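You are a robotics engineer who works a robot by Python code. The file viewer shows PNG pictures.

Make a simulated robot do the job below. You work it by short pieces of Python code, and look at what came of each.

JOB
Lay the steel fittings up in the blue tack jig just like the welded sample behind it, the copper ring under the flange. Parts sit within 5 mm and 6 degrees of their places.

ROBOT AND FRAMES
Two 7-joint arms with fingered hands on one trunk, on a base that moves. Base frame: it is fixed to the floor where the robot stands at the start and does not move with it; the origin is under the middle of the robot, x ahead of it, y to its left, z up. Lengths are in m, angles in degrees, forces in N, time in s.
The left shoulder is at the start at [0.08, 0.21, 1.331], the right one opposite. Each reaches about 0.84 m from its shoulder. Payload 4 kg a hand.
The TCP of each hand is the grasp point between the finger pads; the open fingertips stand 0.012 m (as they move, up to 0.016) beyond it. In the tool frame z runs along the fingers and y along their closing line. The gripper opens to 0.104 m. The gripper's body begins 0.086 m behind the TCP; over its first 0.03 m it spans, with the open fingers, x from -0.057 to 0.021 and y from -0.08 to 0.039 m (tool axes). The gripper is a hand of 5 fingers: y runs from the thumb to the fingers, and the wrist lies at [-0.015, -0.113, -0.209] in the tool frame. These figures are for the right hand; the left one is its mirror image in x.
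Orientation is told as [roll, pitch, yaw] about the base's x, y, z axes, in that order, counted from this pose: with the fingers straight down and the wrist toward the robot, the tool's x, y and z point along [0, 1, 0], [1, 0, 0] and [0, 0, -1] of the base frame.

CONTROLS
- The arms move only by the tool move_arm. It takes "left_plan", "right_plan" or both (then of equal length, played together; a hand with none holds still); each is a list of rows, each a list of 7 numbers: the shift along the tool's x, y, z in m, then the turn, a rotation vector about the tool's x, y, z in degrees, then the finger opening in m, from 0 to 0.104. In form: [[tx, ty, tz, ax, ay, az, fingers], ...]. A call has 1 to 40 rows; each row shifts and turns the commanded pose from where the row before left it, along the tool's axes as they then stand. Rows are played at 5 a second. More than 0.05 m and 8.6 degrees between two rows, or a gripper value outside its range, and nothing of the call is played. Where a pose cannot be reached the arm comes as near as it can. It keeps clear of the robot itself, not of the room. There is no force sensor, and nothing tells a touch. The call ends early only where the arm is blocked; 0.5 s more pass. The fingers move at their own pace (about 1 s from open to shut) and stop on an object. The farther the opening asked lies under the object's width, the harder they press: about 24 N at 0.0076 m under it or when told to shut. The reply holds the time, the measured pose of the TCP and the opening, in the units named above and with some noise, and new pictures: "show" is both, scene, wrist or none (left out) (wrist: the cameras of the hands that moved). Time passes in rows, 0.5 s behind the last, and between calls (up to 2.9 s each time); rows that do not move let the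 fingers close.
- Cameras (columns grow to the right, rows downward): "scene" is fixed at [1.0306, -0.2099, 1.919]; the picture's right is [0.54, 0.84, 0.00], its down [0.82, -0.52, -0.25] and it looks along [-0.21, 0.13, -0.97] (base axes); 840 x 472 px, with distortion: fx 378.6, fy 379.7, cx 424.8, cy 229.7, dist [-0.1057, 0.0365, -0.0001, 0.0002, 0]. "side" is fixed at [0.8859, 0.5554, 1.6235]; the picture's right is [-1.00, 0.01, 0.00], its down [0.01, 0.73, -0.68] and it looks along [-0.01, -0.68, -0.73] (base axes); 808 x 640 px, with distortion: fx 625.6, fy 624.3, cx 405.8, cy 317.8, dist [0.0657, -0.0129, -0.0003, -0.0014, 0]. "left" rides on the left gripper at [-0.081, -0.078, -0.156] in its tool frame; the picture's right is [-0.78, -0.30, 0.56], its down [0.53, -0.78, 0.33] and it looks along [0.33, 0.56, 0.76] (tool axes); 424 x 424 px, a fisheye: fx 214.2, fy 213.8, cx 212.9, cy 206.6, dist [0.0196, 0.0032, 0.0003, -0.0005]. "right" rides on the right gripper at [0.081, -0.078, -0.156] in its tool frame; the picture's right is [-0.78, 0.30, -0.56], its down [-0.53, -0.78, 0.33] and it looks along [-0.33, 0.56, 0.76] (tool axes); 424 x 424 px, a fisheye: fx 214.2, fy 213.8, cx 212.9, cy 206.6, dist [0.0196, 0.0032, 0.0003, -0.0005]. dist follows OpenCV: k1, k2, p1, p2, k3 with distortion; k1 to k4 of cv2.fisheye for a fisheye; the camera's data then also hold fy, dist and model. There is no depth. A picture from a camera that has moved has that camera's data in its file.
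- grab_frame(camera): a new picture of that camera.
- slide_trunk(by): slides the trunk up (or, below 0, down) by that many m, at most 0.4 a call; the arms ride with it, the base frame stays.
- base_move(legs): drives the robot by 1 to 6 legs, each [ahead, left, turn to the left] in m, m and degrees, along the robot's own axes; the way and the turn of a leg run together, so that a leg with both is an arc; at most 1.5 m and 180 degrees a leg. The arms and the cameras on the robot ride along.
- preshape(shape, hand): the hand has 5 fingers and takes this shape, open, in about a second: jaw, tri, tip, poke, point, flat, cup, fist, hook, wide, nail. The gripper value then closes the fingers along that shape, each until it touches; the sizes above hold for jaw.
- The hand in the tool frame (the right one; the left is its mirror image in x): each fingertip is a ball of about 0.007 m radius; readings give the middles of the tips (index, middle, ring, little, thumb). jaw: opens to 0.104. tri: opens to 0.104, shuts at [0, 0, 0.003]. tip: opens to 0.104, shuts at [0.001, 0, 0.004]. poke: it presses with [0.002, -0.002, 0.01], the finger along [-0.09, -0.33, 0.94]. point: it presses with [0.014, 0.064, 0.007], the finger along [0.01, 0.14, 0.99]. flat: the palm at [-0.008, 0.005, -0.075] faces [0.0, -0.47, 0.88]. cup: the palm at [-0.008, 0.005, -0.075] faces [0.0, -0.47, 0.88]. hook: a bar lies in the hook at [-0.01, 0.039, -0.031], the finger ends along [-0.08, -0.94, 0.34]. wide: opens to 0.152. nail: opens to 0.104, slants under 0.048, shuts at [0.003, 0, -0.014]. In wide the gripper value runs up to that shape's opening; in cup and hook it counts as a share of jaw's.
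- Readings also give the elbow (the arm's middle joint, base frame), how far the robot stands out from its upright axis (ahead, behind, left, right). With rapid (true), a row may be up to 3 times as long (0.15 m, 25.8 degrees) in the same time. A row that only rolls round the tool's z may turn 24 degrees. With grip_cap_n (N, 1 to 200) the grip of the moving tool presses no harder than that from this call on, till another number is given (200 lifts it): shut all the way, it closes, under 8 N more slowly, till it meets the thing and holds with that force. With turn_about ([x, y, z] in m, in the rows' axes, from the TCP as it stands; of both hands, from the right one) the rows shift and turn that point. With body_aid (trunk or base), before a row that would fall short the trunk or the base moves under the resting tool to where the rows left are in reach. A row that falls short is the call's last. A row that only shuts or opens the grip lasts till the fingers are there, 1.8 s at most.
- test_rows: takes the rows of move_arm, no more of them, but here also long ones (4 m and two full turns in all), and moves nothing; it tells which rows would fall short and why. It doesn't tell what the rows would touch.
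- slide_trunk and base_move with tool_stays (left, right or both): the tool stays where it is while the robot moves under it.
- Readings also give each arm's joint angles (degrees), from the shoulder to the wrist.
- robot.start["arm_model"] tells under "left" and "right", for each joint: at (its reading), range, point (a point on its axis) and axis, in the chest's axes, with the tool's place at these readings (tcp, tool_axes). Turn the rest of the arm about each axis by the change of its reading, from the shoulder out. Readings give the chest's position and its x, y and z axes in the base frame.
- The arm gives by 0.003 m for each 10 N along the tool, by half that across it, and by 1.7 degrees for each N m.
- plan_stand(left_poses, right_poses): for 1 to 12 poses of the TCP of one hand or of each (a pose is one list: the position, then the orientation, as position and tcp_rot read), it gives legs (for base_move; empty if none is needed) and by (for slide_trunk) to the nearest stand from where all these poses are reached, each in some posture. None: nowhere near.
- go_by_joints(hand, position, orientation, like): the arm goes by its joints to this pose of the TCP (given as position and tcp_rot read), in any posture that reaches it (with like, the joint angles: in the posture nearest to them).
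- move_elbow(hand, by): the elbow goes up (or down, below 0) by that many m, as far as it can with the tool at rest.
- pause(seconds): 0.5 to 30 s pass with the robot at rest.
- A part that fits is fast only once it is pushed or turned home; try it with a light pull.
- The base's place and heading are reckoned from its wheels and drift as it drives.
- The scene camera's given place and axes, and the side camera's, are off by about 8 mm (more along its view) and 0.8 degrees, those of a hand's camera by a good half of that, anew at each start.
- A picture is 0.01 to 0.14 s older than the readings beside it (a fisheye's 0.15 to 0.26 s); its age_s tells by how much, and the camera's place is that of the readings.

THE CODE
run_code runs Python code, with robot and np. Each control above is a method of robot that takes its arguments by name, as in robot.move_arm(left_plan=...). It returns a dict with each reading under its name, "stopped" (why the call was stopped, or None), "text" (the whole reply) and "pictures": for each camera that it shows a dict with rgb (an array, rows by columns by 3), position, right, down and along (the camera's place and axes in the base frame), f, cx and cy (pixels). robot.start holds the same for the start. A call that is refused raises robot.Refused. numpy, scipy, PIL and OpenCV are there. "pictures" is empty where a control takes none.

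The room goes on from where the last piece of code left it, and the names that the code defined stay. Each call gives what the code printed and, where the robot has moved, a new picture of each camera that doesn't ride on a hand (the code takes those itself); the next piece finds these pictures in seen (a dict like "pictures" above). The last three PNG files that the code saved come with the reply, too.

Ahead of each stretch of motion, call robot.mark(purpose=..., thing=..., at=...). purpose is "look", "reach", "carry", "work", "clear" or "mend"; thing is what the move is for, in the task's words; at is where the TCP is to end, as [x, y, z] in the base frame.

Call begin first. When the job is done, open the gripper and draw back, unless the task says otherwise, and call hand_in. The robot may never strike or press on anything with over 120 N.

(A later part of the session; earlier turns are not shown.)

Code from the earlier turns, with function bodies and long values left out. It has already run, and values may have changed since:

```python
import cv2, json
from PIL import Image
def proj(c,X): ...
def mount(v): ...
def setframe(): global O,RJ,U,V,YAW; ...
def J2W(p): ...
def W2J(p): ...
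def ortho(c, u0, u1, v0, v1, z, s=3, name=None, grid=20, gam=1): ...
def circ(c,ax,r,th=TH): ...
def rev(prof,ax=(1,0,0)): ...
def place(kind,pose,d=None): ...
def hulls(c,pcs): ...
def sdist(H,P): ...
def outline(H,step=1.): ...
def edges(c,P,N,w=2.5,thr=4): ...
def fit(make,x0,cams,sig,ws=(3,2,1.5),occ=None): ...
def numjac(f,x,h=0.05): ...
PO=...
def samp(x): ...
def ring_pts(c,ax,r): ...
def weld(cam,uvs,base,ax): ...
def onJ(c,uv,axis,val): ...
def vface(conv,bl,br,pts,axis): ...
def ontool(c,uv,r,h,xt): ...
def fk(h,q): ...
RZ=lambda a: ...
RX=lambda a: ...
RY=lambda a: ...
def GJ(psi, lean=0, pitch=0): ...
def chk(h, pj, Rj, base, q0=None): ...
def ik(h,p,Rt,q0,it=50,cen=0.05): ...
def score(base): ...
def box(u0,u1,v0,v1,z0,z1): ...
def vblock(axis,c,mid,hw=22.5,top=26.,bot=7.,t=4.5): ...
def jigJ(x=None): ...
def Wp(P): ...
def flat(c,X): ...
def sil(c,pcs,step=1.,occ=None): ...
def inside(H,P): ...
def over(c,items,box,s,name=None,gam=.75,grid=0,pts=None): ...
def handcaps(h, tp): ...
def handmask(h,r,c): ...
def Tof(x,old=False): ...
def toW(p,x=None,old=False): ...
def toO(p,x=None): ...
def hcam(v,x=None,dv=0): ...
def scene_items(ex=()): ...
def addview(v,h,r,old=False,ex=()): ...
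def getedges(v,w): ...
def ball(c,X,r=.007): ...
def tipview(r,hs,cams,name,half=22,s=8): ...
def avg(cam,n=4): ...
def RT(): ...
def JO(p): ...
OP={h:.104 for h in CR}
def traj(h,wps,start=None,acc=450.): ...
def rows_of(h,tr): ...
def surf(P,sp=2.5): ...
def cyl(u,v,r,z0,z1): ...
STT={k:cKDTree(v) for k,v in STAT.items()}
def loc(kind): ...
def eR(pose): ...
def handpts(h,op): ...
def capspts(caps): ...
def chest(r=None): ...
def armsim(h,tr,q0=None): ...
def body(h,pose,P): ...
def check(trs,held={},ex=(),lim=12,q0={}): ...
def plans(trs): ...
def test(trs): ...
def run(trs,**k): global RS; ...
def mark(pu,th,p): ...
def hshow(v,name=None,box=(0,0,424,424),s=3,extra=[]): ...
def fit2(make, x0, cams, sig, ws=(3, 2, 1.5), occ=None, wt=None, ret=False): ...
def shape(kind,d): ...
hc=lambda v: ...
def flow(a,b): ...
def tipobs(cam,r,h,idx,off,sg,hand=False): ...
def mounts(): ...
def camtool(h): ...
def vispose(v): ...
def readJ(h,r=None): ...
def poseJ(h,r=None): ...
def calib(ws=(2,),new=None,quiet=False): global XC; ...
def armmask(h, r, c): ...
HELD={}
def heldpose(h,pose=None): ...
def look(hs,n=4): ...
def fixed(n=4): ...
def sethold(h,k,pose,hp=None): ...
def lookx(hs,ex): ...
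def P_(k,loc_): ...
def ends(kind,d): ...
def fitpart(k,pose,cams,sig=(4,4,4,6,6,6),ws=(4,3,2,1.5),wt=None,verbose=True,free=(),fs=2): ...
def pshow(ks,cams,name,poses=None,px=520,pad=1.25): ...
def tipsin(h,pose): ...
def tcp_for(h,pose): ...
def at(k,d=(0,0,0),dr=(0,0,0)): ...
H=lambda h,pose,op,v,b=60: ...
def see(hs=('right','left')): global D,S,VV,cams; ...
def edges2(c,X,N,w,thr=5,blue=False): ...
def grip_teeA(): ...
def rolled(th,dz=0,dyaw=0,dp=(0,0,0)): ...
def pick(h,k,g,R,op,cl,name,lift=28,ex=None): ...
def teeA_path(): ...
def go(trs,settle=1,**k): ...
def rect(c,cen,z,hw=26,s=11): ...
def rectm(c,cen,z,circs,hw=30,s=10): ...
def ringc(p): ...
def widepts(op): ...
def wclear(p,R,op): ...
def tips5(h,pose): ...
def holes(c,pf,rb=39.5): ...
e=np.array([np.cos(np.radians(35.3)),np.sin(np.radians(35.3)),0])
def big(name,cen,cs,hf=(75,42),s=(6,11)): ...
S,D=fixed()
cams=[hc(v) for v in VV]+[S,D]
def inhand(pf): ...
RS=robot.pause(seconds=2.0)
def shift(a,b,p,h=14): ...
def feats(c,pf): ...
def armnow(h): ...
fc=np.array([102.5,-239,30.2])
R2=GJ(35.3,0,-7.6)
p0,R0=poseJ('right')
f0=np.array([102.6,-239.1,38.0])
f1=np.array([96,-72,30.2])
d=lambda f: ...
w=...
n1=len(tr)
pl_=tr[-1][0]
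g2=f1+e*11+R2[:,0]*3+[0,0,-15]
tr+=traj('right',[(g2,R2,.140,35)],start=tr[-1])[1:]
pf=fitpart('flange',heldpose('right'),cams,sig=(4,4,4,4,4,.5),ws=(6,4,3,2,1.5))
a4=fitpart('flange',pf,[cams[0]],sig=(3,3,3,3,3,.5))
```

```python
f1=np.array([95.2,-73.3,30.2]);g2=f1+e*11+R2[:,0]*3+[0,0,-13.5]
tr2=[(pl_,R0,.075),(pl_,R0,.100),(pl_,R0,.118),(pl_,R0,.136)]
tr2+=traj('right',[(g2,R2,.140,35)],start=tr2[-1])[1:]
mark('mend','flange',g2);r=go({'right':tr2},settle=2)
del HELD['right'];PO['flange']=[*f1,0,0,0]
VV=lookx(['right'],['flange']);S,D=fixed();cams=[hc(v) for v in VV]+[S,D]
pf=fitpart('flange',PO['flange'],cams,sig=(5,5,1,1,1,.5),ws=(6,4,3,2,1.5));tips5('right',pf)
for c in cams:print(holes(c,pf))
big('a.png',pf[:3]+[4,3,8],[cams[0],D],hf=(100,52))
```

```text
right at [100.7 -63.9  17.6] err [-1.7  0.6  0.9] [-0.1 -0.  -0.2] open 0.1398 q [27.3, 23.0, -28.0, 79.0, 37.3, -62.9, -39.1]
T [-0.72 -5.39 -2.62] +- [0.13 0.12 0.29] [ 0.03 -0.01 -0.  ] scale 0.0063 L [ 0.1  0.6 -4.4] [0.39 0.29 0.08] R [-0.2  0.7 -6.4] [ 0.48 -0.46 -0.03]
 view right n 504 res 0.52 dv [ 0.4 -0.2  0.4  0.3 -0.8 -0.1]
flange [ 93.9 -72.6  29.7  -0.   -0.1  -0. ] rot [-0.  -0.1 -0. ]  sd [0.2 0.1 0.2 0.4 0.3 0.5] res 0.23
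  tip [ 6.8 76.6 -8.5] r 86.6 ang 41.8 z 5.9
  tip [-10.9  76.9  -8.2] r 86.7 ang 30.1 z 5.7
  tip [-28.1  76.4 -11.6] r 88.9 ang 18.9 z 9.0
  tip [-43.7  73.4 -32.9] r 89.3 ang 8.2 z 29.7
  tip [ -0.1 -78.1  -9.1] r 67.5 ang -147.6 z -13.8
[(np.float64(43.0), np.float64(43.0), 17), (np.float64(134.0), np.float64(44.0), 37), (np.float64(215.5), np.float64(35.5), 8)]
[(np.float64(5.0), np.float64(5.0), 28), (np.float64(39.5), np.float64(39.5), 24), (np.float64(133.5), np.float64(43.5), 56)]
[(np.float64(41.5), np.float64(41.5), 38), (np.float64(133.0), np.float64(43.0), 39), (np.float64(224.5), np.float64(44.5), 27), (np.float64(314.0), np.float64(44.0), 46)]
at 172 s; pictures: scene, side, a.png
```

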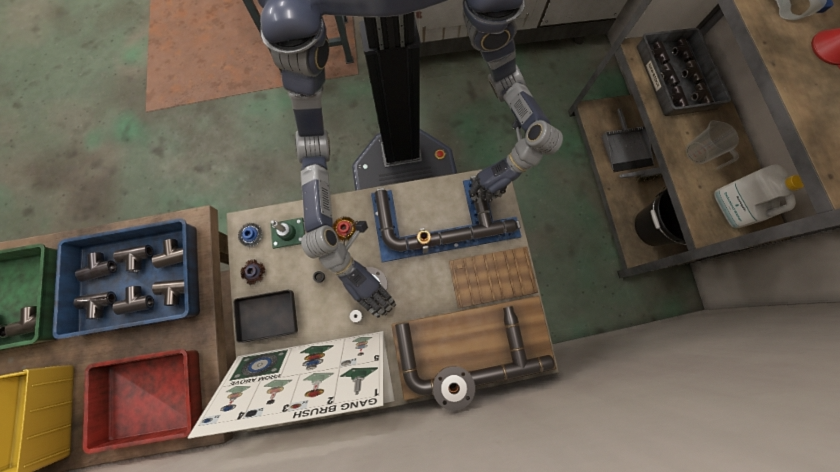

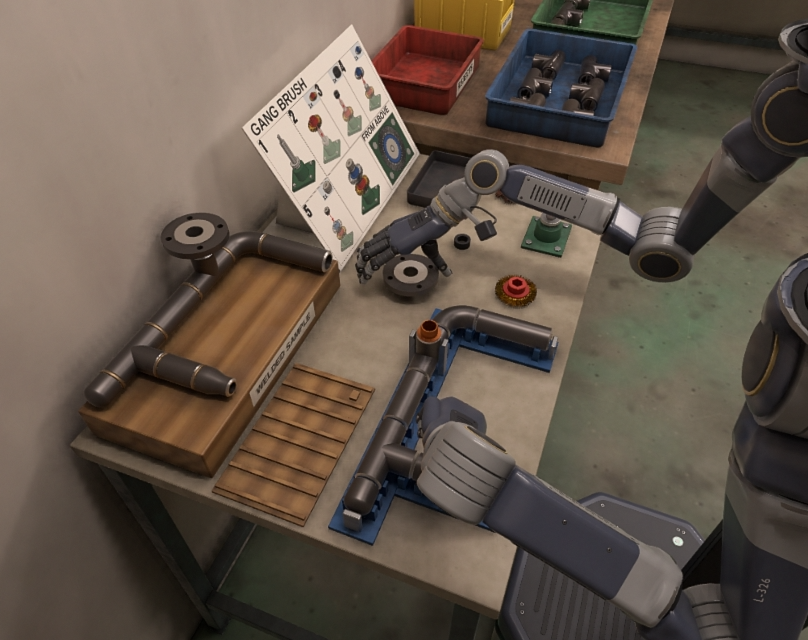

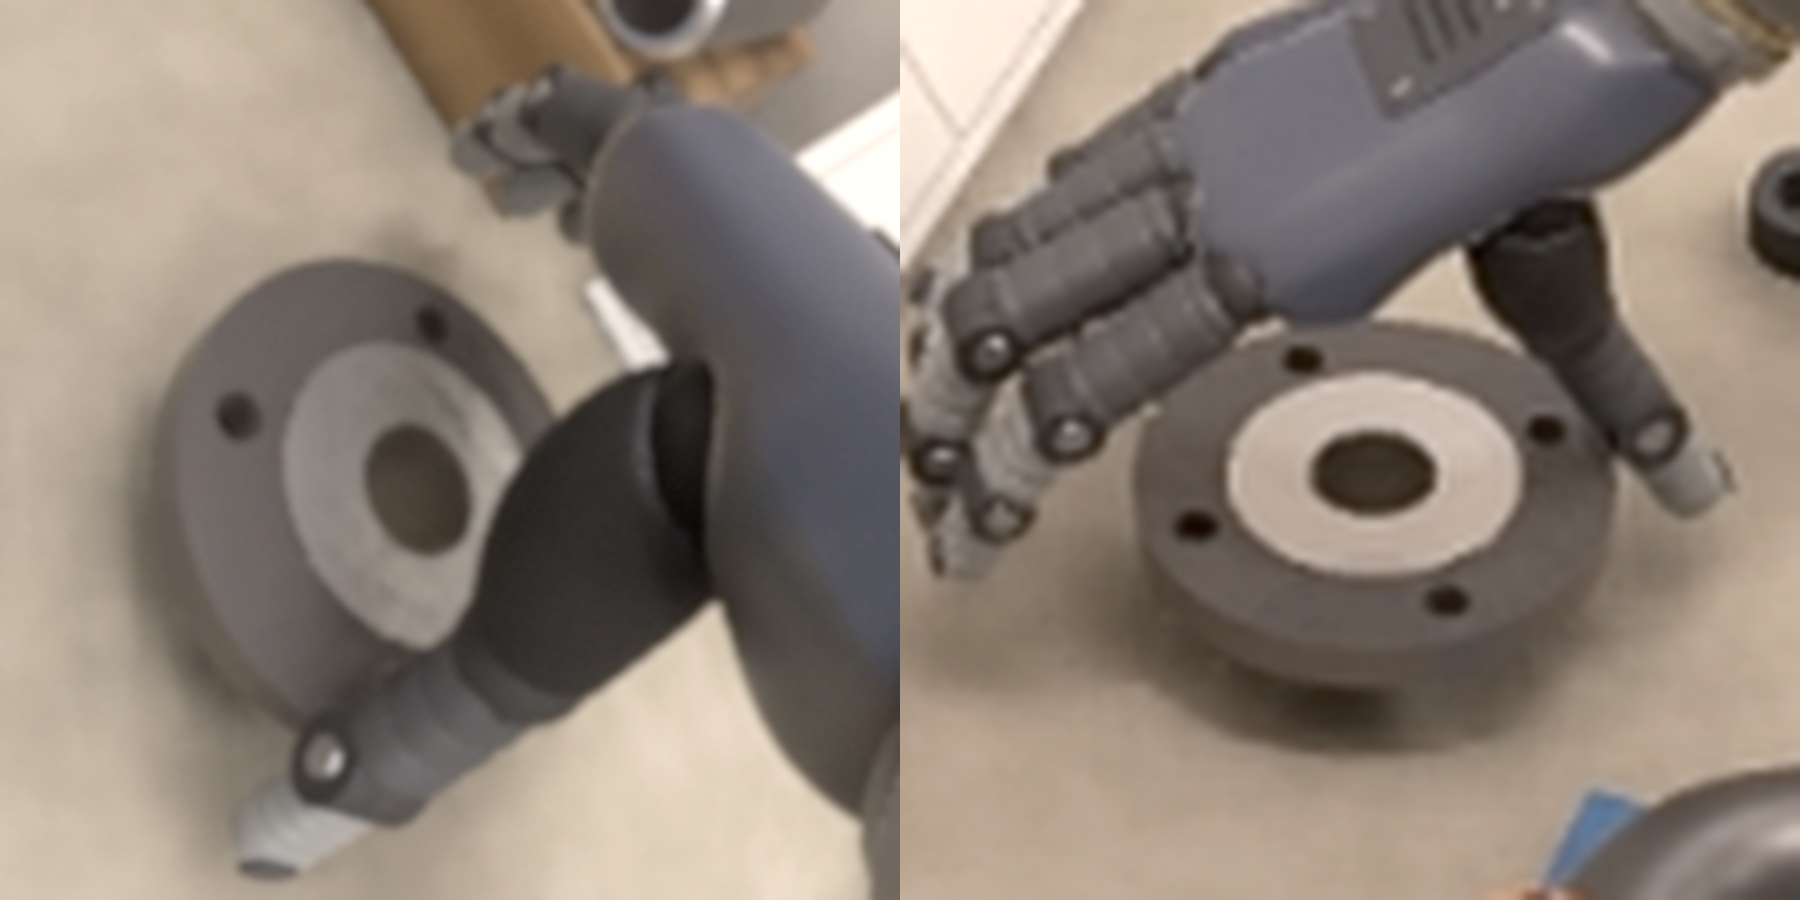

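```python
PO['flange']=[93.9,-72.6,29.8,0,0,0]
p0,R0=poseJ('right');R3=GJ(35.3,0,-6.6);g=p0-e*.8+[0,0,-3.6]
trR=[(p0,R0,.140),(p0*.5+g*.5,R3,.136),(g,R3,.128),(g,R3,.118),(g,R3,.104),(g,R3,.088),(g,R3,.072),(g,R3,.056),(g,R3,.056)]
mark('reach','flange',g);r=run({'right':trR})
VV=lookx(['right'],['flange']);S,D=fixed();cams=[hc(v) for v in VV]+[S,D]
pf=fitpart('flange',PO['flange'],cams,sig=(5,5,2,3,3,.5),ws=(6,4,3,2,1.5));tips5('right',pf)
a0=fitpart('flange',pf,[cams[0]],sig=(3,3,3,3,3,.5));print(inhand(a0));REF=cams[0]['rgb'].copy()
big('a.png',pf[:3]+[0,0,8],[cams[0],D],hf=(100,50));pshow(['flange'],cams,'b.png',{'flange':pf},pad=1.5)
```

```text
right at [102.4 -64.3  16.8] err [ 1.8 -0.4  3.3] [ 0.3 -0.5  0.1] open 0.1045 q [27.3, 23.3, -28.0, 78.4, 37.6, -63.1, -39.6]
T [-0.71 -5.39 -2.62] +- [0.13 0.12 0.29] [ 0.03 -0.01 -0.  ] scale 0.0063 L [ 0.1  0.6 -4.4] [0.4  0.29 0.08] R [-0.2  0.7 -6.4] [ 0.48 -0.46 -0.03]
 view right n 525 res 0.36 dv [ 0.3  0.7 -0.9  0.2  0.1  0.6]
flange [100.8 -68.3  30.3  -1.3   0.9  -0. ] rot [-1.3  0.9 -0. ]  sd [0.2 0.1 0.3 0.5 0.4 0.5] res 0.14
  tip [ 6.2 56.4  2.9] r 59.5 ang 44.5 z -8.4
  tip [-11.4  56.9   3.6] r 60.0 ang 27.5 z -9.2
  tip [-26.9  55.6   0.4] r 62.3 ang 13.0 z -6.3
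  tip [-42.6  54.4 -17.7] r 66.7 ang -1.0 z 11.3
  tip [ -0.3 -57.8   1.6] r 54.4 ang -147.6 z -24.5
flange [100.4 -68.5  30.7  -0.9   1.2  -0. ] rot [ 0.4  0.3 -0. ]  sd [0.7 0.2 0.8 0.6 0.5 0.5] res 0.12
(array([ -2.9,  -0.8, -14.8]), array([-0. ,  8.7]))
at 176 s; pictures: scene, side, a.png, b.png
```

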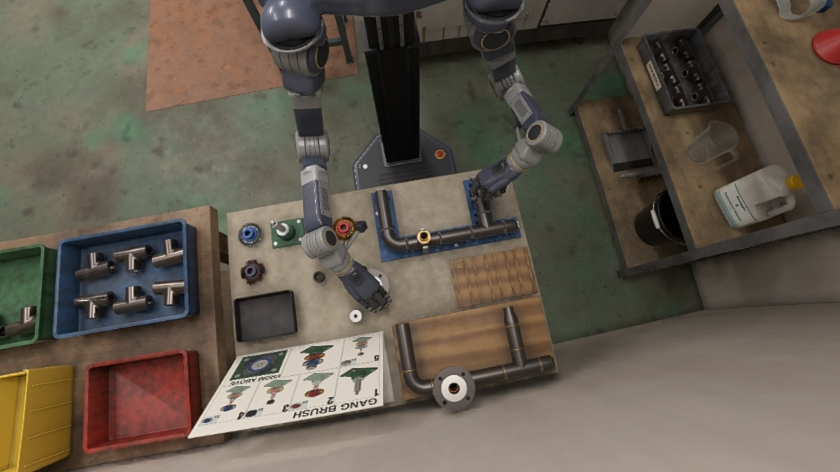

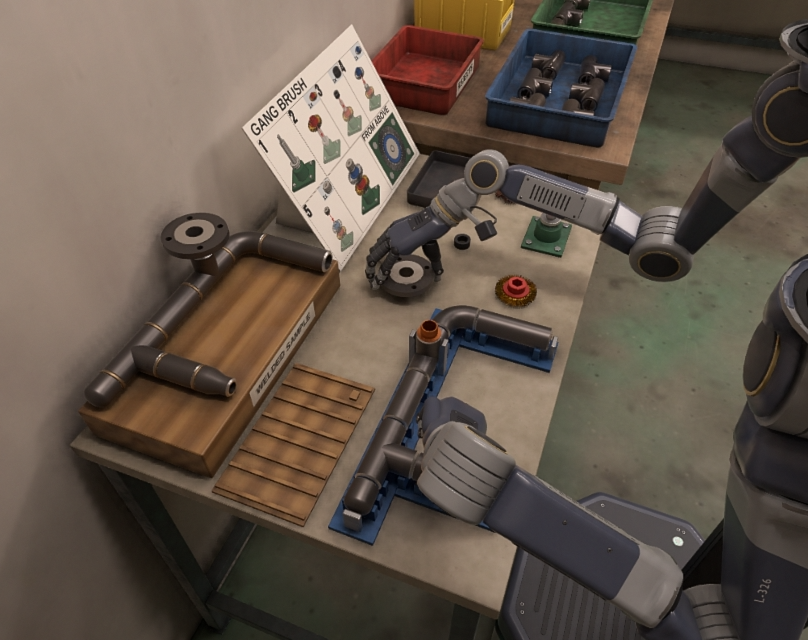

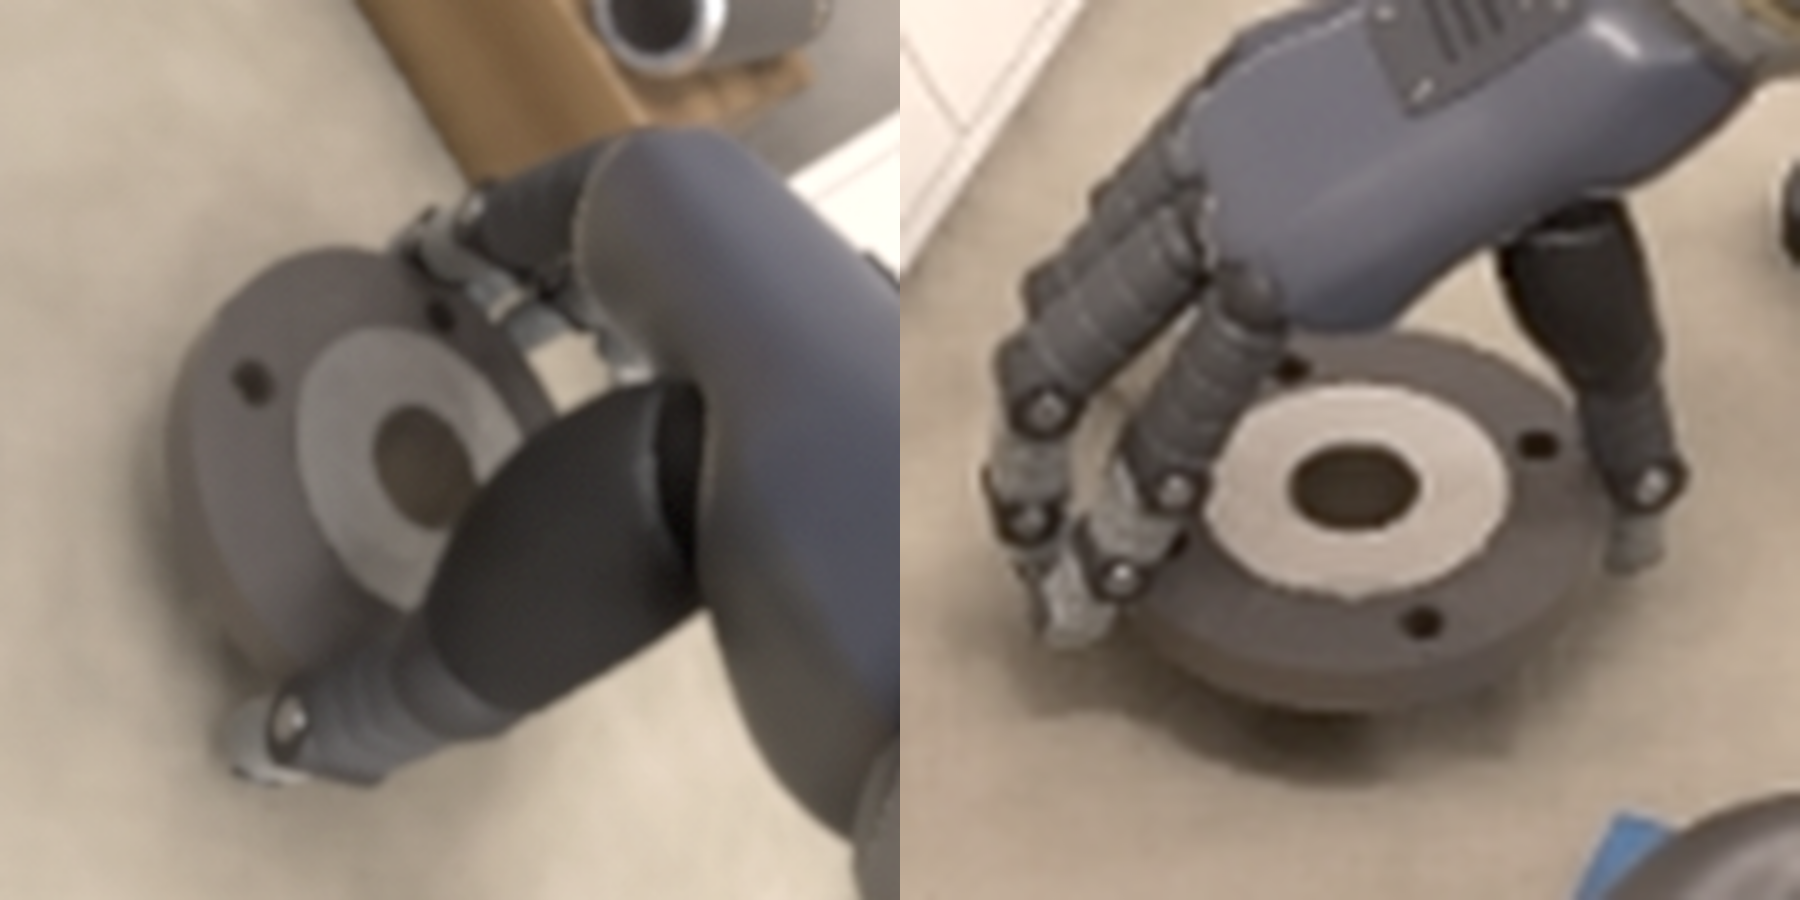

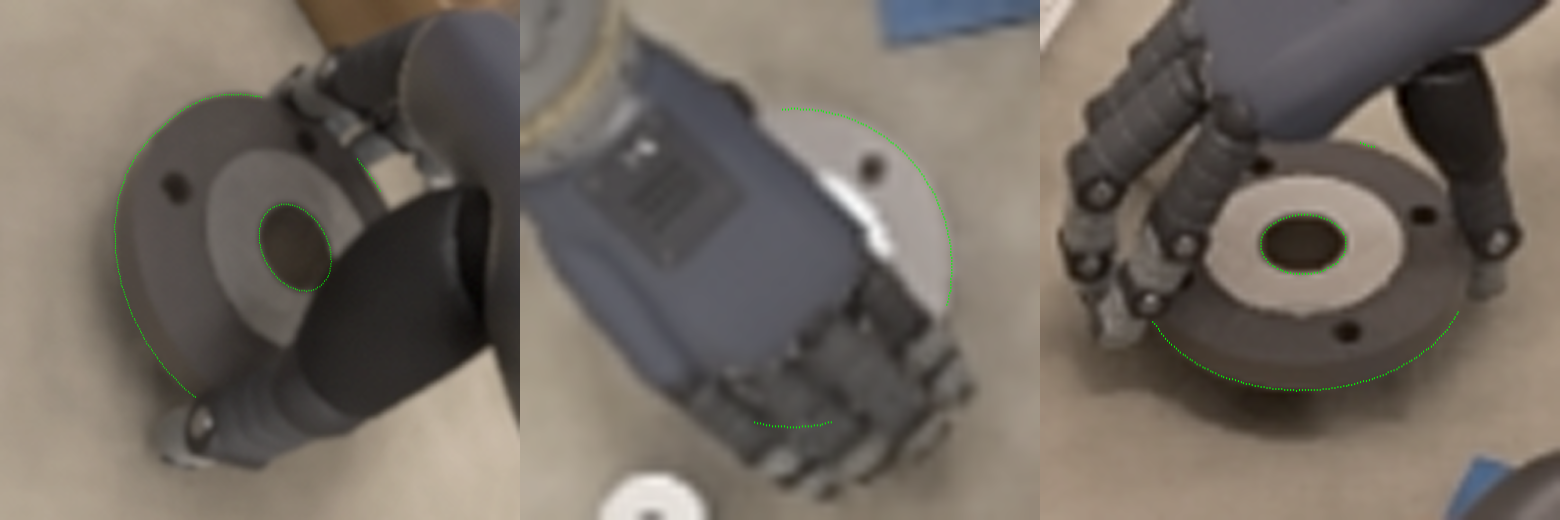

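```python
RS=robot.pause(seconds=0.7);print(RS['right_opening'],readJ('right')[0])
VV=lookx(['right'],['flange']);S,D=fixed();cams=[hc(v) for v in VV]+[S,D]
pf=fitpart('flange',pf,cams,sig=(5,5,2,3,3,.5),ws=(6,4,3,2,1.5));tips5('right',pf)
a0=fitpart('flange',pf,[cams[0]],sig=(3,3,3,3,3,.5));print(inhand(a0));REF=cams[0]['rgb'].copy()
big('a.png',pf[:3]+[0,0,8],[cams[0],D],hf=(100,50))
```

```text
0.1046 [102.35955357 -64.29207203  16.8170933 ]
T [-0.71 -5.39 -2.62] +- [0.13 0.12 0.29] [ 0.03 -0.   -0.  ] scale 0.0063 L [ 0.1  0.6 -4.4] [0.4  0.29 0.08] R [-0.2  0.7 -6.4] [ 0.48 -0.46 -0.03]
 view right n 550 res 0.35 dv [ 0.2 -0.  -0.1  0.  -0.1  0.3]
flange [100.7 -68.4  30.2  -1.3   1.1  -0. ] rot [ 0.   0.1 -0. ]  sd [0.3 0.1 0.3 0.5 0.4 0.5] res 0.13
  tip [ 6.2 56.4  2.9] r 60.3 ang 44.5 z -8.1
  tip [-11.4  56.9   3.6] r 60.8 ang 27.8 z -8.8
  tip [-26.9  55.6   0.4] r 63.0 ang 13.4 z -5.9
  tip [-42.6  54.4 -17.7] r 67.2 ang -0.5 z 11.7
  tip [ -0.3 -57.8   1.6] r 53.5 ang -147.7 z -24.7
flange [100.2 -68.6  30.6  -0.8   1.2  -0. ] rot [ 0.5  0.2 -0. ]  sd [0.7 0.2 0.8 0.6 0.5 0.5] res 0.13
(array([ -3. ,  -1.7, -14.9]), array([-0.1,  8.8]))
at 177 s; pictures: scene, side, a.png
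```

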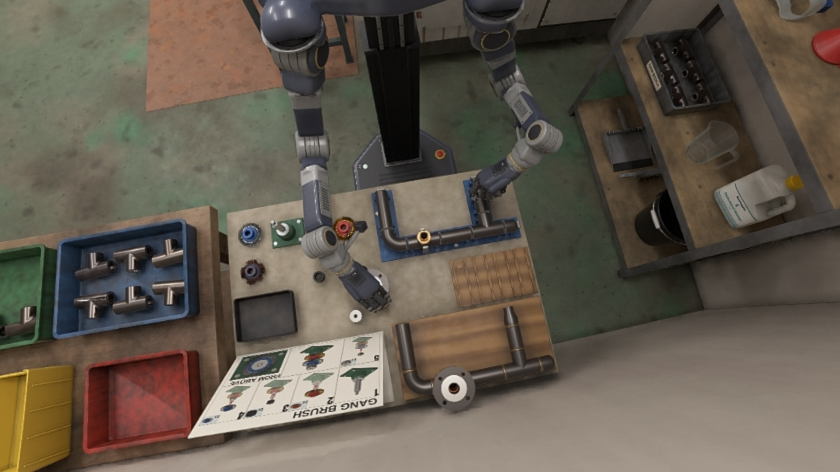

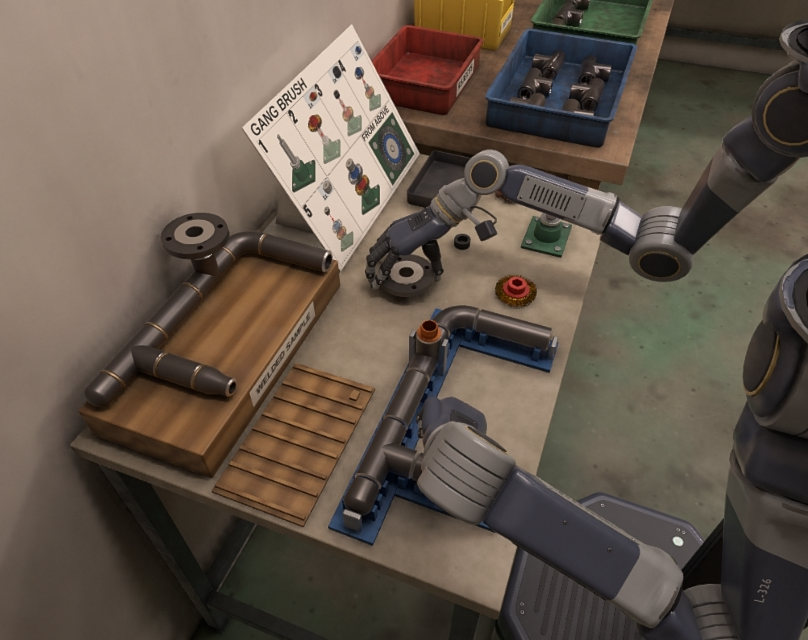

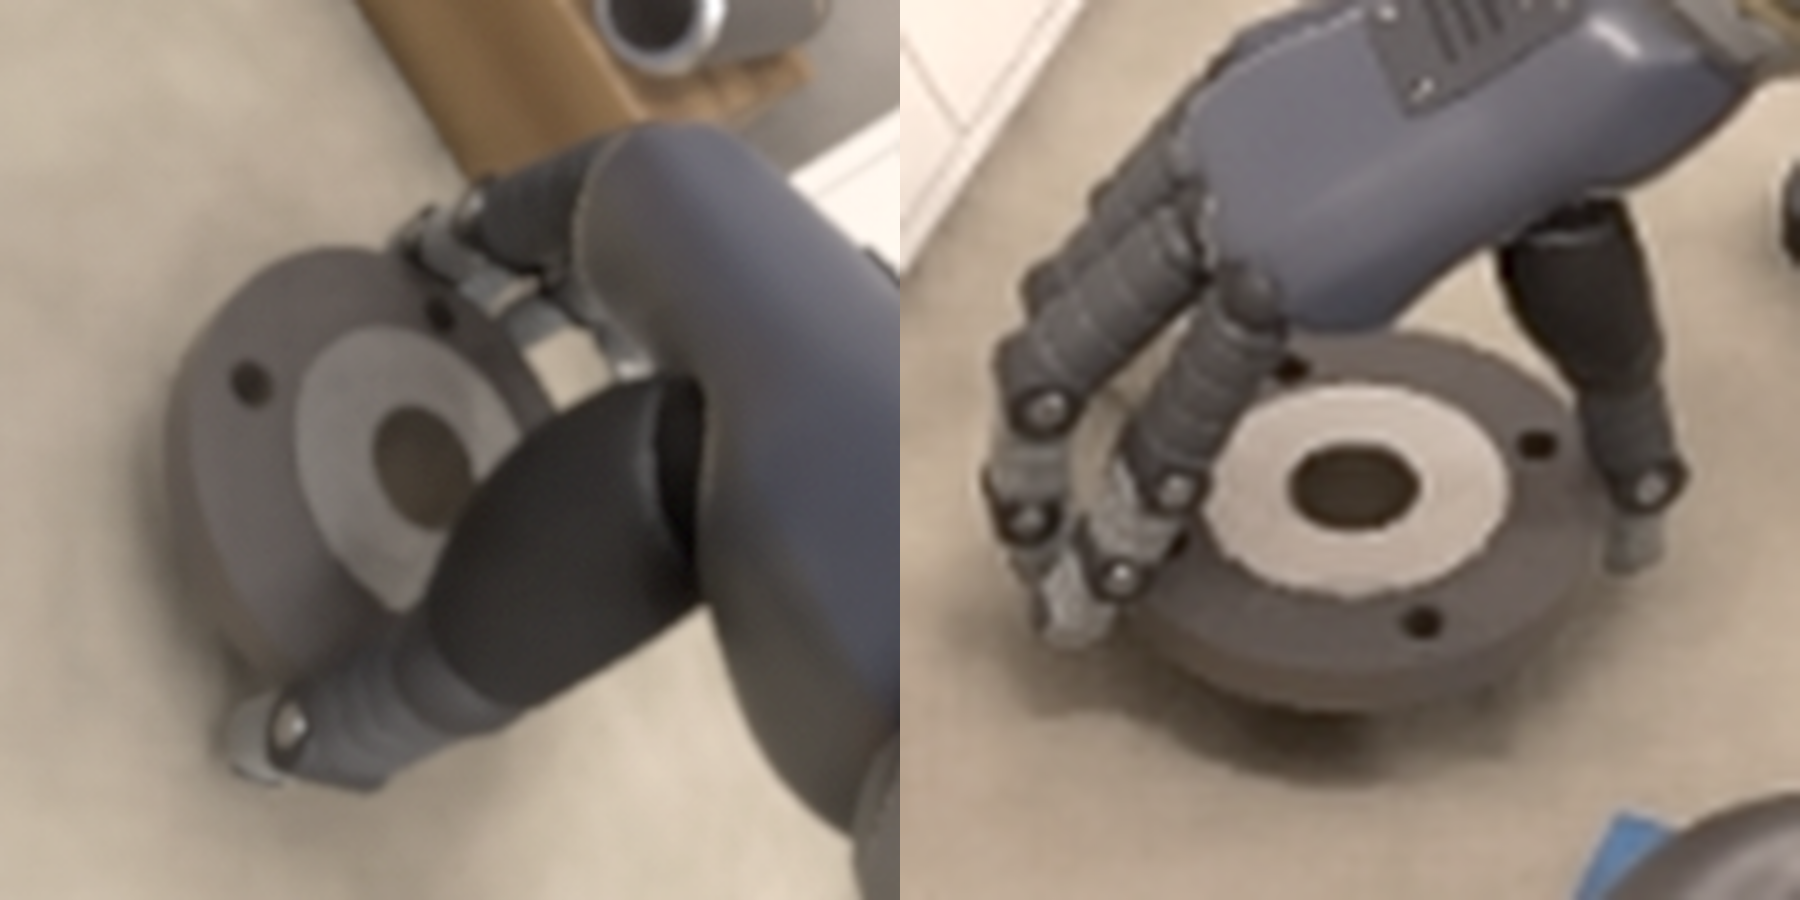

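```python
fc=np.array([100.2,-68.8,29.8]);Rf=GJ(35.3,0,-4.9)
gg=fc-e*5.6+Rf[:,0]*3+[0,0,-11.0]
trR=[(g,R3,.056),(g,R3,.108),(g+[0,0,2],R3,.122)]
trR+=traj('right',[(gg,Rf,.122,25)],start=trR[-1])[1:]
mark('mend','flange',gg);r=go({'right':trR},settle=2)
PO['flange']=[*fc,0,0,0]
VV=lookx(['right'],['flange']);S,D=fixed();cams=[hc(v) for v in VV]+[S,D]
pf=fitpart('flange',PO['flange'],cams,sig=(5,5,1,1,1,.5),ws=(6,4,3,2,1.5));tips5('right',pf)
a0=fitpart('flange',pf,[cams[0]],sig=(3,3,3,3,3,.5));print(inhand(a0))
for c in cams:print(holes(c,pf))
big('a.png',pf[:3]+[0,0,8],[cams[0],D],hf=(100,50))
```

```text
right at [ 94.2 -69.4  18.3] err [ 0.3  0.2 -0.5] [0.2 0.3 0.4] open 0.1233 q [27.8, 23.7, -28.1, 79.6, 36.2, -66.6, -38.2]
T [-0.72 -5.39 -2.62] +- [0.13 0.12 0.29] [ 0.03 -0.   -0.  ] scale 0.0063 L [ 0.1  0.6 -4.4] [0.4  0.29 0.08] R [-0.2  0.7 -6.4] [ 0.48 -0.47 -0.03]
 view right n 530 res 0.42 dv [-0.3 -0.5  0.6 -0.2 -0.4 -0. ]
flange [ 99.9 -69.1  29.2  -0.1   0.6   0. ] rot [-0.1  0.6  0. ]  sd [0.2 0.1 0.2 0.4 0.3 0.5] res 0.15
  tip [ 5.9 68.1 -3.2] r 62.7 ang 43.2 z -1.6
  tip [-11.4  67.7  -1.3] r 62.6 ang 27.3 z -3.5
  tip [-27.2  67.9  -5.5] r 66.5 ang 13.7 z 0.7
  tip [-44.   64.4 -24.5] r 70.1 ang -0.8 z 19.3
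  tip [  0.3 -67.6  -2.2] r 72.9 ang -146.4 z -15.3
flange [ 99.5 -69.2  29.4   0.2   0.7   0. ] rot [ 0.3  0.1 -0. ]  sd [0.4 0.1 0.5 0.5 0.4 0.5] res 0.11
(array([ -2.2,   6. , -10.9]), array([-0.3,  5.3]))
[(np.float64(40.5), np.float64(40.5), 18), (np.float64(131.5), np.float64(41.5), 37), (np.float64(219.0), np.float64(39.0), 9)]
[(np.float64(5.0), np.float64(5.0), 15), (np.float64(39.0), np.float64(39.0), 15), (np.float64(130.5), np.float64(40.5), 78), (np.float64(186.0), np.float64(6.0), 11), (np.float64(321.5), np.float64(51.5), 16)]
[(np.float64(38.5), np.float64(38.5), 27), (np.float64(130.5), np.float64(40.5), 37), (np.float64(222.0), np.float64(42.0), 44), (np.float64(310.0), np.float64(40.0), 36)]
at 178 s; pictures: scene, side, a.png
```

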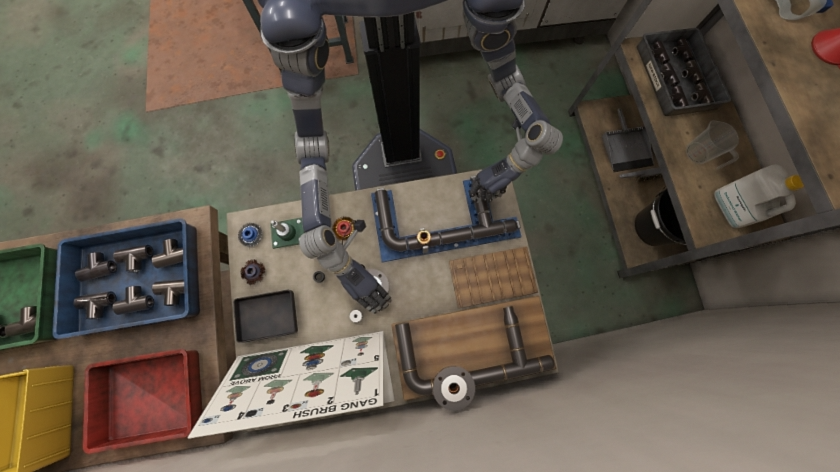

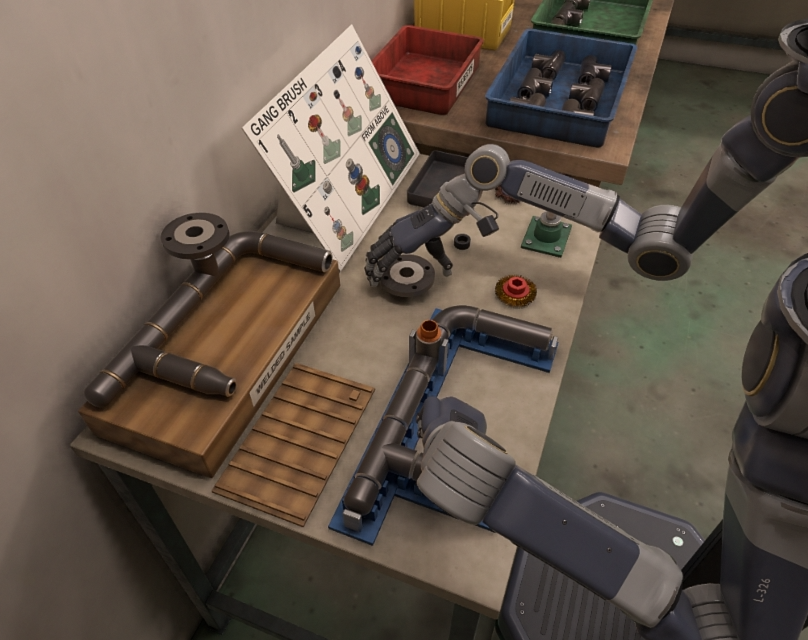

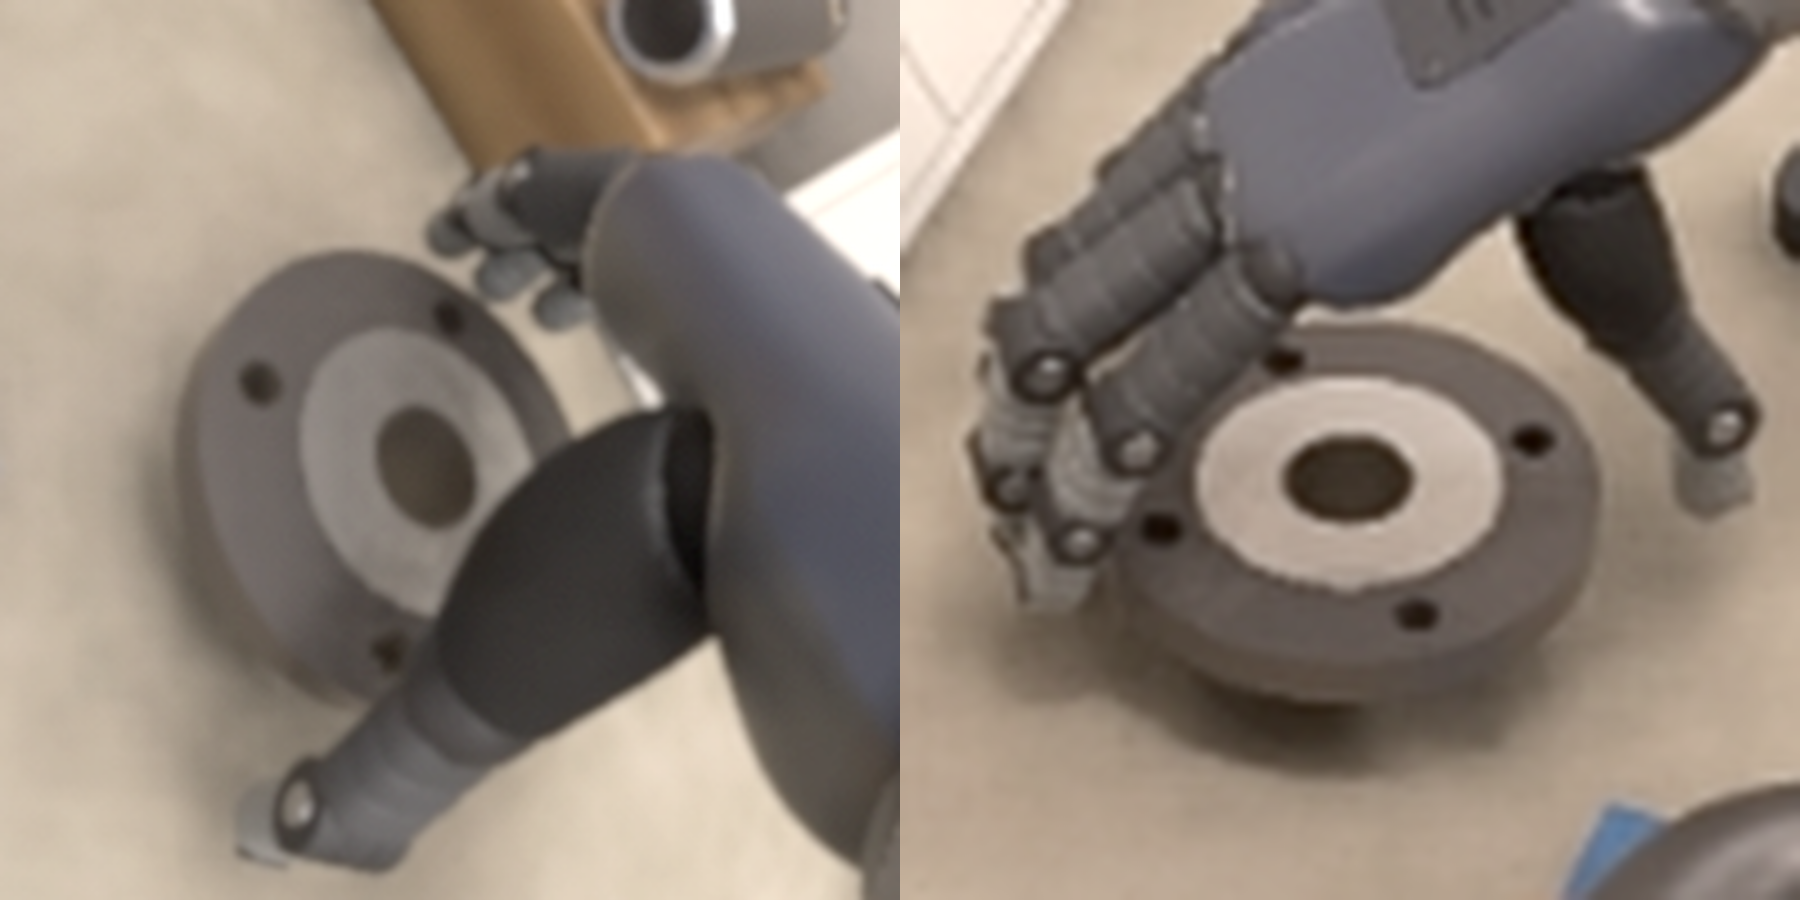

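```python
def circfit(cs,c0,r0,n=(0,0,1),sign=1,w=2.0,sig=(3,3,3,1),arc=None,verbose=True):
    # fit a horizontal circle (dark inside) to several views
    x0=np.r_[c0,r0].astype(float);x=x0.copy();t_=np.radians(np.arange(0,360,5))
    pts=lambda x:J2W((x[:3]+x[3]*np.c_[np.cos(t_),np.sin(t_),0*t_])/1000)
    for it in range(4):
        A=[];B=[];Wt=[]
        for c in cs:
            p=proj(c,pts(x));e_=np.roll(p,-1,0)-np.roll(p,1,0);nn=np.c_[e_[:,1],-e_[:,0]];nn/=np.linalg.norm(nn,axis=1)[:,None];nn*=np.sign(((p-p.mean(0))*nn).sum(1))[:,None]
            im=c['rgb'].astype(np.float32).mean(2);t=np.arange(-w,w+.01,.0625);q=p[:,None]+t[None,:,None]*nn[:,None]
            smp=lambda q:cv2.remap(im,q[...,0].astype(np.float32),q[...,1].astype(np.float32),cv2.INTER_CUBIC)
            g=sign*(smp(q+.5*nn[:,None])-smp(q-.5*nn[:,None]));i=g.argmax(1);gm=g[np.arange(len(p)),i];ok=(gm>5)&(i>0)&(i<len(t)-1)
            B.append(t[i][ok]);Wt.append(np.clip(gm[ok]/25,.2,1));A.append(np.array([((proj(c,pts(x+.05*np.eye(4)[j]))-p)*nn).sum(1)/.05 for j in range(4)]).T[ok])
        A=np.vstack(A);B=np.concatenate(B);Wt=np.concatenate(Wt);ww=Wt**2/(1+(B/.5)**2)
        x=x+np.linalg.solve(A.T@(A*ww[:,None])+np.diag(1/np.array(sig)**2),A.T@(ww*B)-(x-x0)/np.array(sig)**2)
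    if verbose:print(x.round(2),len(B),np.median(abs(B)).round(2))
    return x
see()
for cs in([S,D],[S],[D]):
    print(len(cs),end=' ');circfit(cs,(0,98.3,99.8),9.8,sig=(3,3,3 if len(cs)>1 else .01,1))
print([proj(c,J2W(np.array([[0,98.3,99.8]])/1000)) for c in cams])
rc=[(np.array([0,98.3,99.8]),11.3,(255,255,255)),(np.array([0,98.3,84.5]),17,(0,255,255))]
Image.fromarray(np.hstack([rectm(c,(0,98.3),99.8,rc,hw=26,s=9) for c in cams])).save('a.png')
Image.fromarray(np.hstack([cv2.resize(c['rgb'],(848,848),interpolation=cv2.INTER_CUBIC) for c in cams[:2]])).save('b.png')
```

```text
T [-0.73 -5.41 -2.56] +- [0.13 0.12 0.29] [ 0.03 -0.   -0.  ] scale 0.0062 L [ 0.1  0.6 -4.4] [0.4  0.29 0.08] R [-0.2  0.7 -6.4] [ 0.48 -0.47 -0.03]
 view right n 604 res 0.38 dv [-0.1 -0.7  0.4 -0.4 -0.5  0.3]
 view left n 717 res 0.24 dv [ 1.1 -0.1 -1.2  0.5 -0.6  0.5]
2 [ -0.16  98.49 101.5   10.07] 135 0.12
1 [-1.05 98.65 99.8   9.79] 69 0.12
1 [ 0.42 97.06 99.8  10.19] 72 0.09
[array([[62.60533317, 25.13712351]]), array([[148.21517122, 163.35038561]]), array([[423.43896237, 235.37943902]]), array([[428.84742026, 325.9547836 ]])]
at 178 s; pictures: a.png, b.png
```

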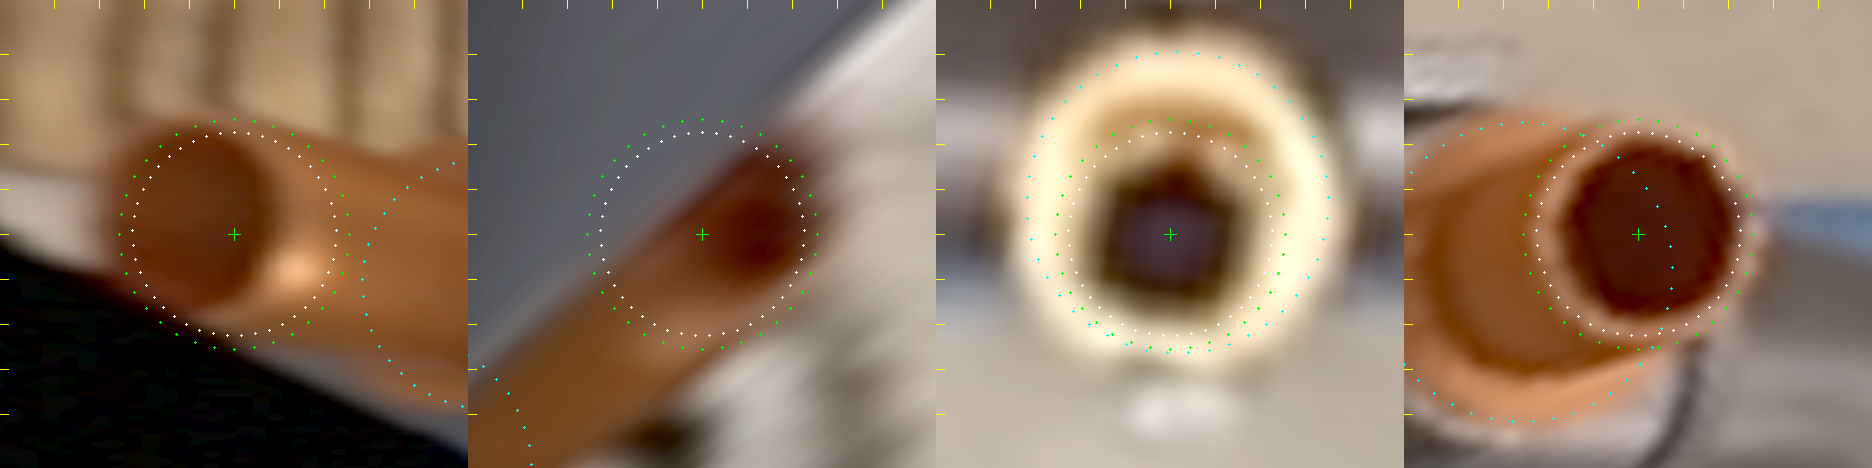

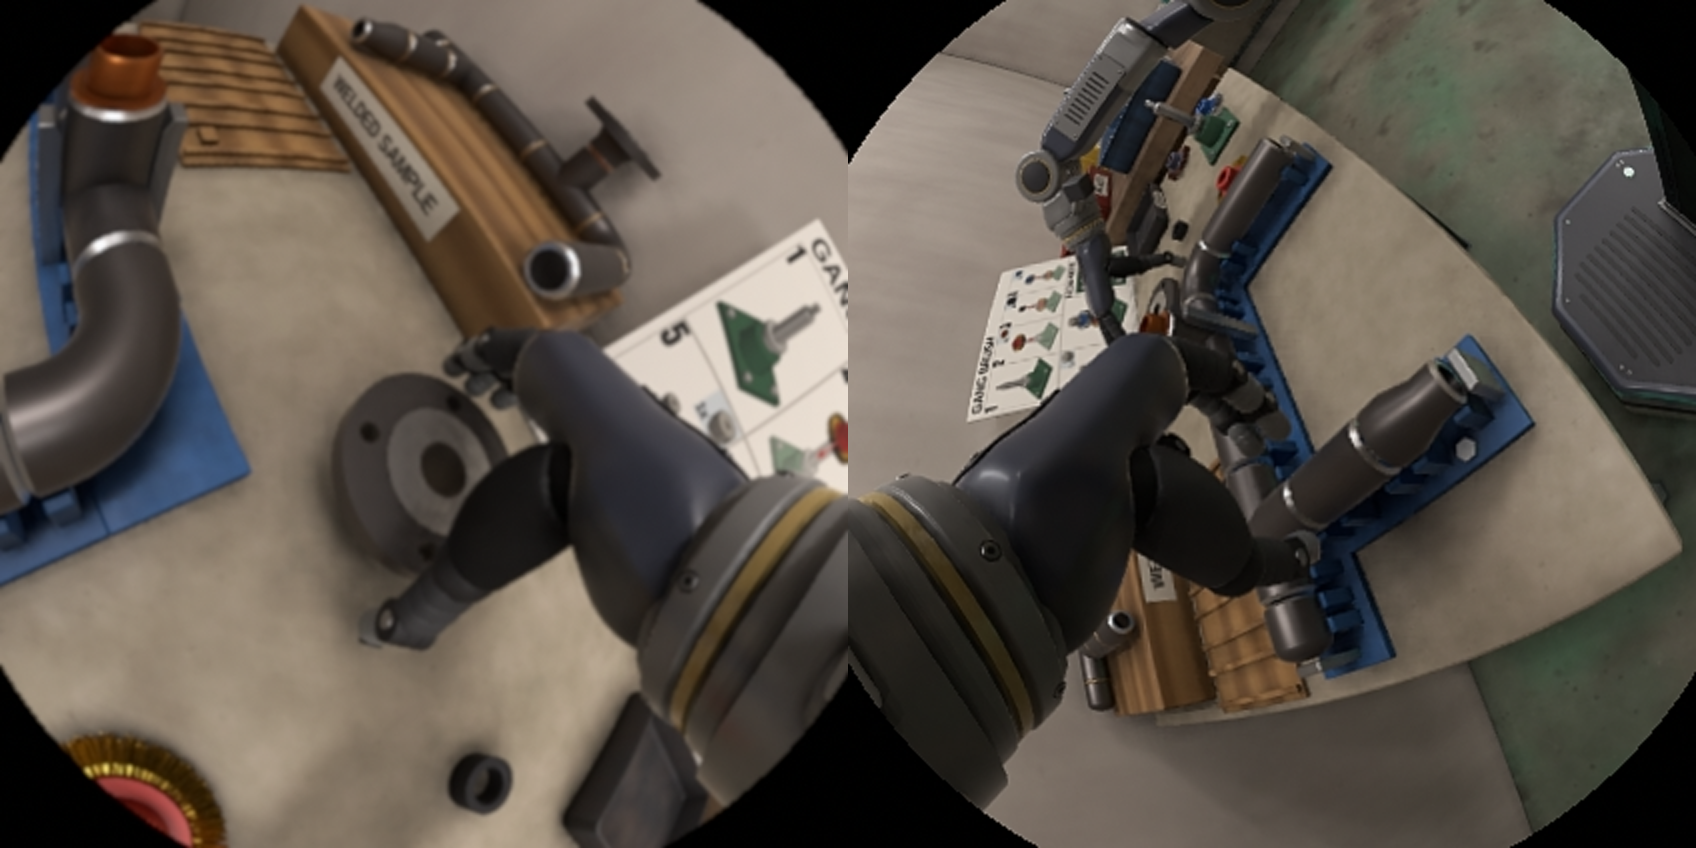

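```python
PO['ring']=[-0.1,98.5,86,0,0,0];PO['flange']=[99.8,-69.1,29.4,0,0,0]
p0,R0=poseJ('right');g=p0+R0[:,0]*.7+[0,0,-1.6]
trR=[(p0,R0,.122),(g,R0,.116),(g,R0,.108),(g,R0,.098),(g,R0,.088),(g,R0,.075),(g,R0,.075)]
mark('reach','flange',g);r=run({'right':trR})
VV=lookx(['right'],['flange']);S,D=fixed();cams=[hc(v) for v in VV]+[S,D]
pf=fitpart('flange',PO['flange'],cams,sig=(5,5,2,3,3,.5),ws=(6,4,3,2,1.5));tips5('right',pf)
a0=fitpart('flange',pf,[cams[0]],sig=(3,3,3,3,3,.5));print(inhand(a0));REF=cams[0]['rgb'].copy()
for c in cams:print(holes(c,pf))
big('a.png',pf[:3]+[0,0,8],[cams[0],D],hf=(100,50))
```

```text
right at [ 92.7 -69.3  18.9] err [-1.   0.4  2.3] [0.2 0.  0.1] open 0.0971 q [27.7, 23.8, -28.1, 79.6, 36.2, -66.6, -38.2]
T [-0.72 -5.41 -2.56] +- [0.13 0.12 0.29] [ 0.03 -0.   -0.  ] scale 0.0062 L [ 0.1  0.6 -4.4] [0.4  0.29 0.08] R [-0.2  0.7 -6.4] [ 0.48 -0.47 -0.03]
 view right n 323 res 0.35 dv [-0.4  0.  -0.   0.2  0.1 -0.1]
flange [ 99.3 -71.   30.   -0.6   0.2  -0. ] rot [-0.6  0.2 -0. ]  sd [0.3 0.1 0.3 0.6 0.5 0.5] res 0.24
  tip [ 6.2 57.9  2.7] r 55.4 ang 46.4 z -9.0
  tip [-11.2  55.8   4.1] r 52.9 ang 28.0 z -10.8
  tip [-27.6  51.8   1.3] r 53.6 ang 9.7 z -8.6
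  tip [-43.5  50.3 -15.1] r 60.1 ang -5.5 z 7.4
  tip [  1.3 -53.2   3.1] r 56.4 ang -149.9 z -19.8
flange [ 99.5 -71.   29.9  -0.4   0.2   0. ] rot [0.2 0.  0. ]  sd [0.7 0.2 0.9 0.8 0.6 0.5] res 0.13
(array([ -4.1,   4.7, -11.3]), array([0.5, 5.2]))
[(np.float64(41.5), np.float64(41.5), 15), (np.float64(131.5), np.float64(41.5), 35)]
[(np.float64(9.0), np.float64(9.0), 10), (np.float64(47.0), np.float64(47.0), 10), (np.float64(133.5), np.float64(43.5), 77), (np.float64(183.5), np.float64(3.5), 9), (np.float64(322.5), np.float64(52.5), 19)]
[(np.float64(15.5), np.float64(15.5), 17), (np.float64(51.5), np.float64(51.5), 14), (np.float64(133.0), np.float64(43.0), 37), (np.float64(220.0), np.float64(40.0), 39), (np.float64(309.5), np.float64(39.5), 16)]
at 181 s; pictures: scene, side, a.png
```

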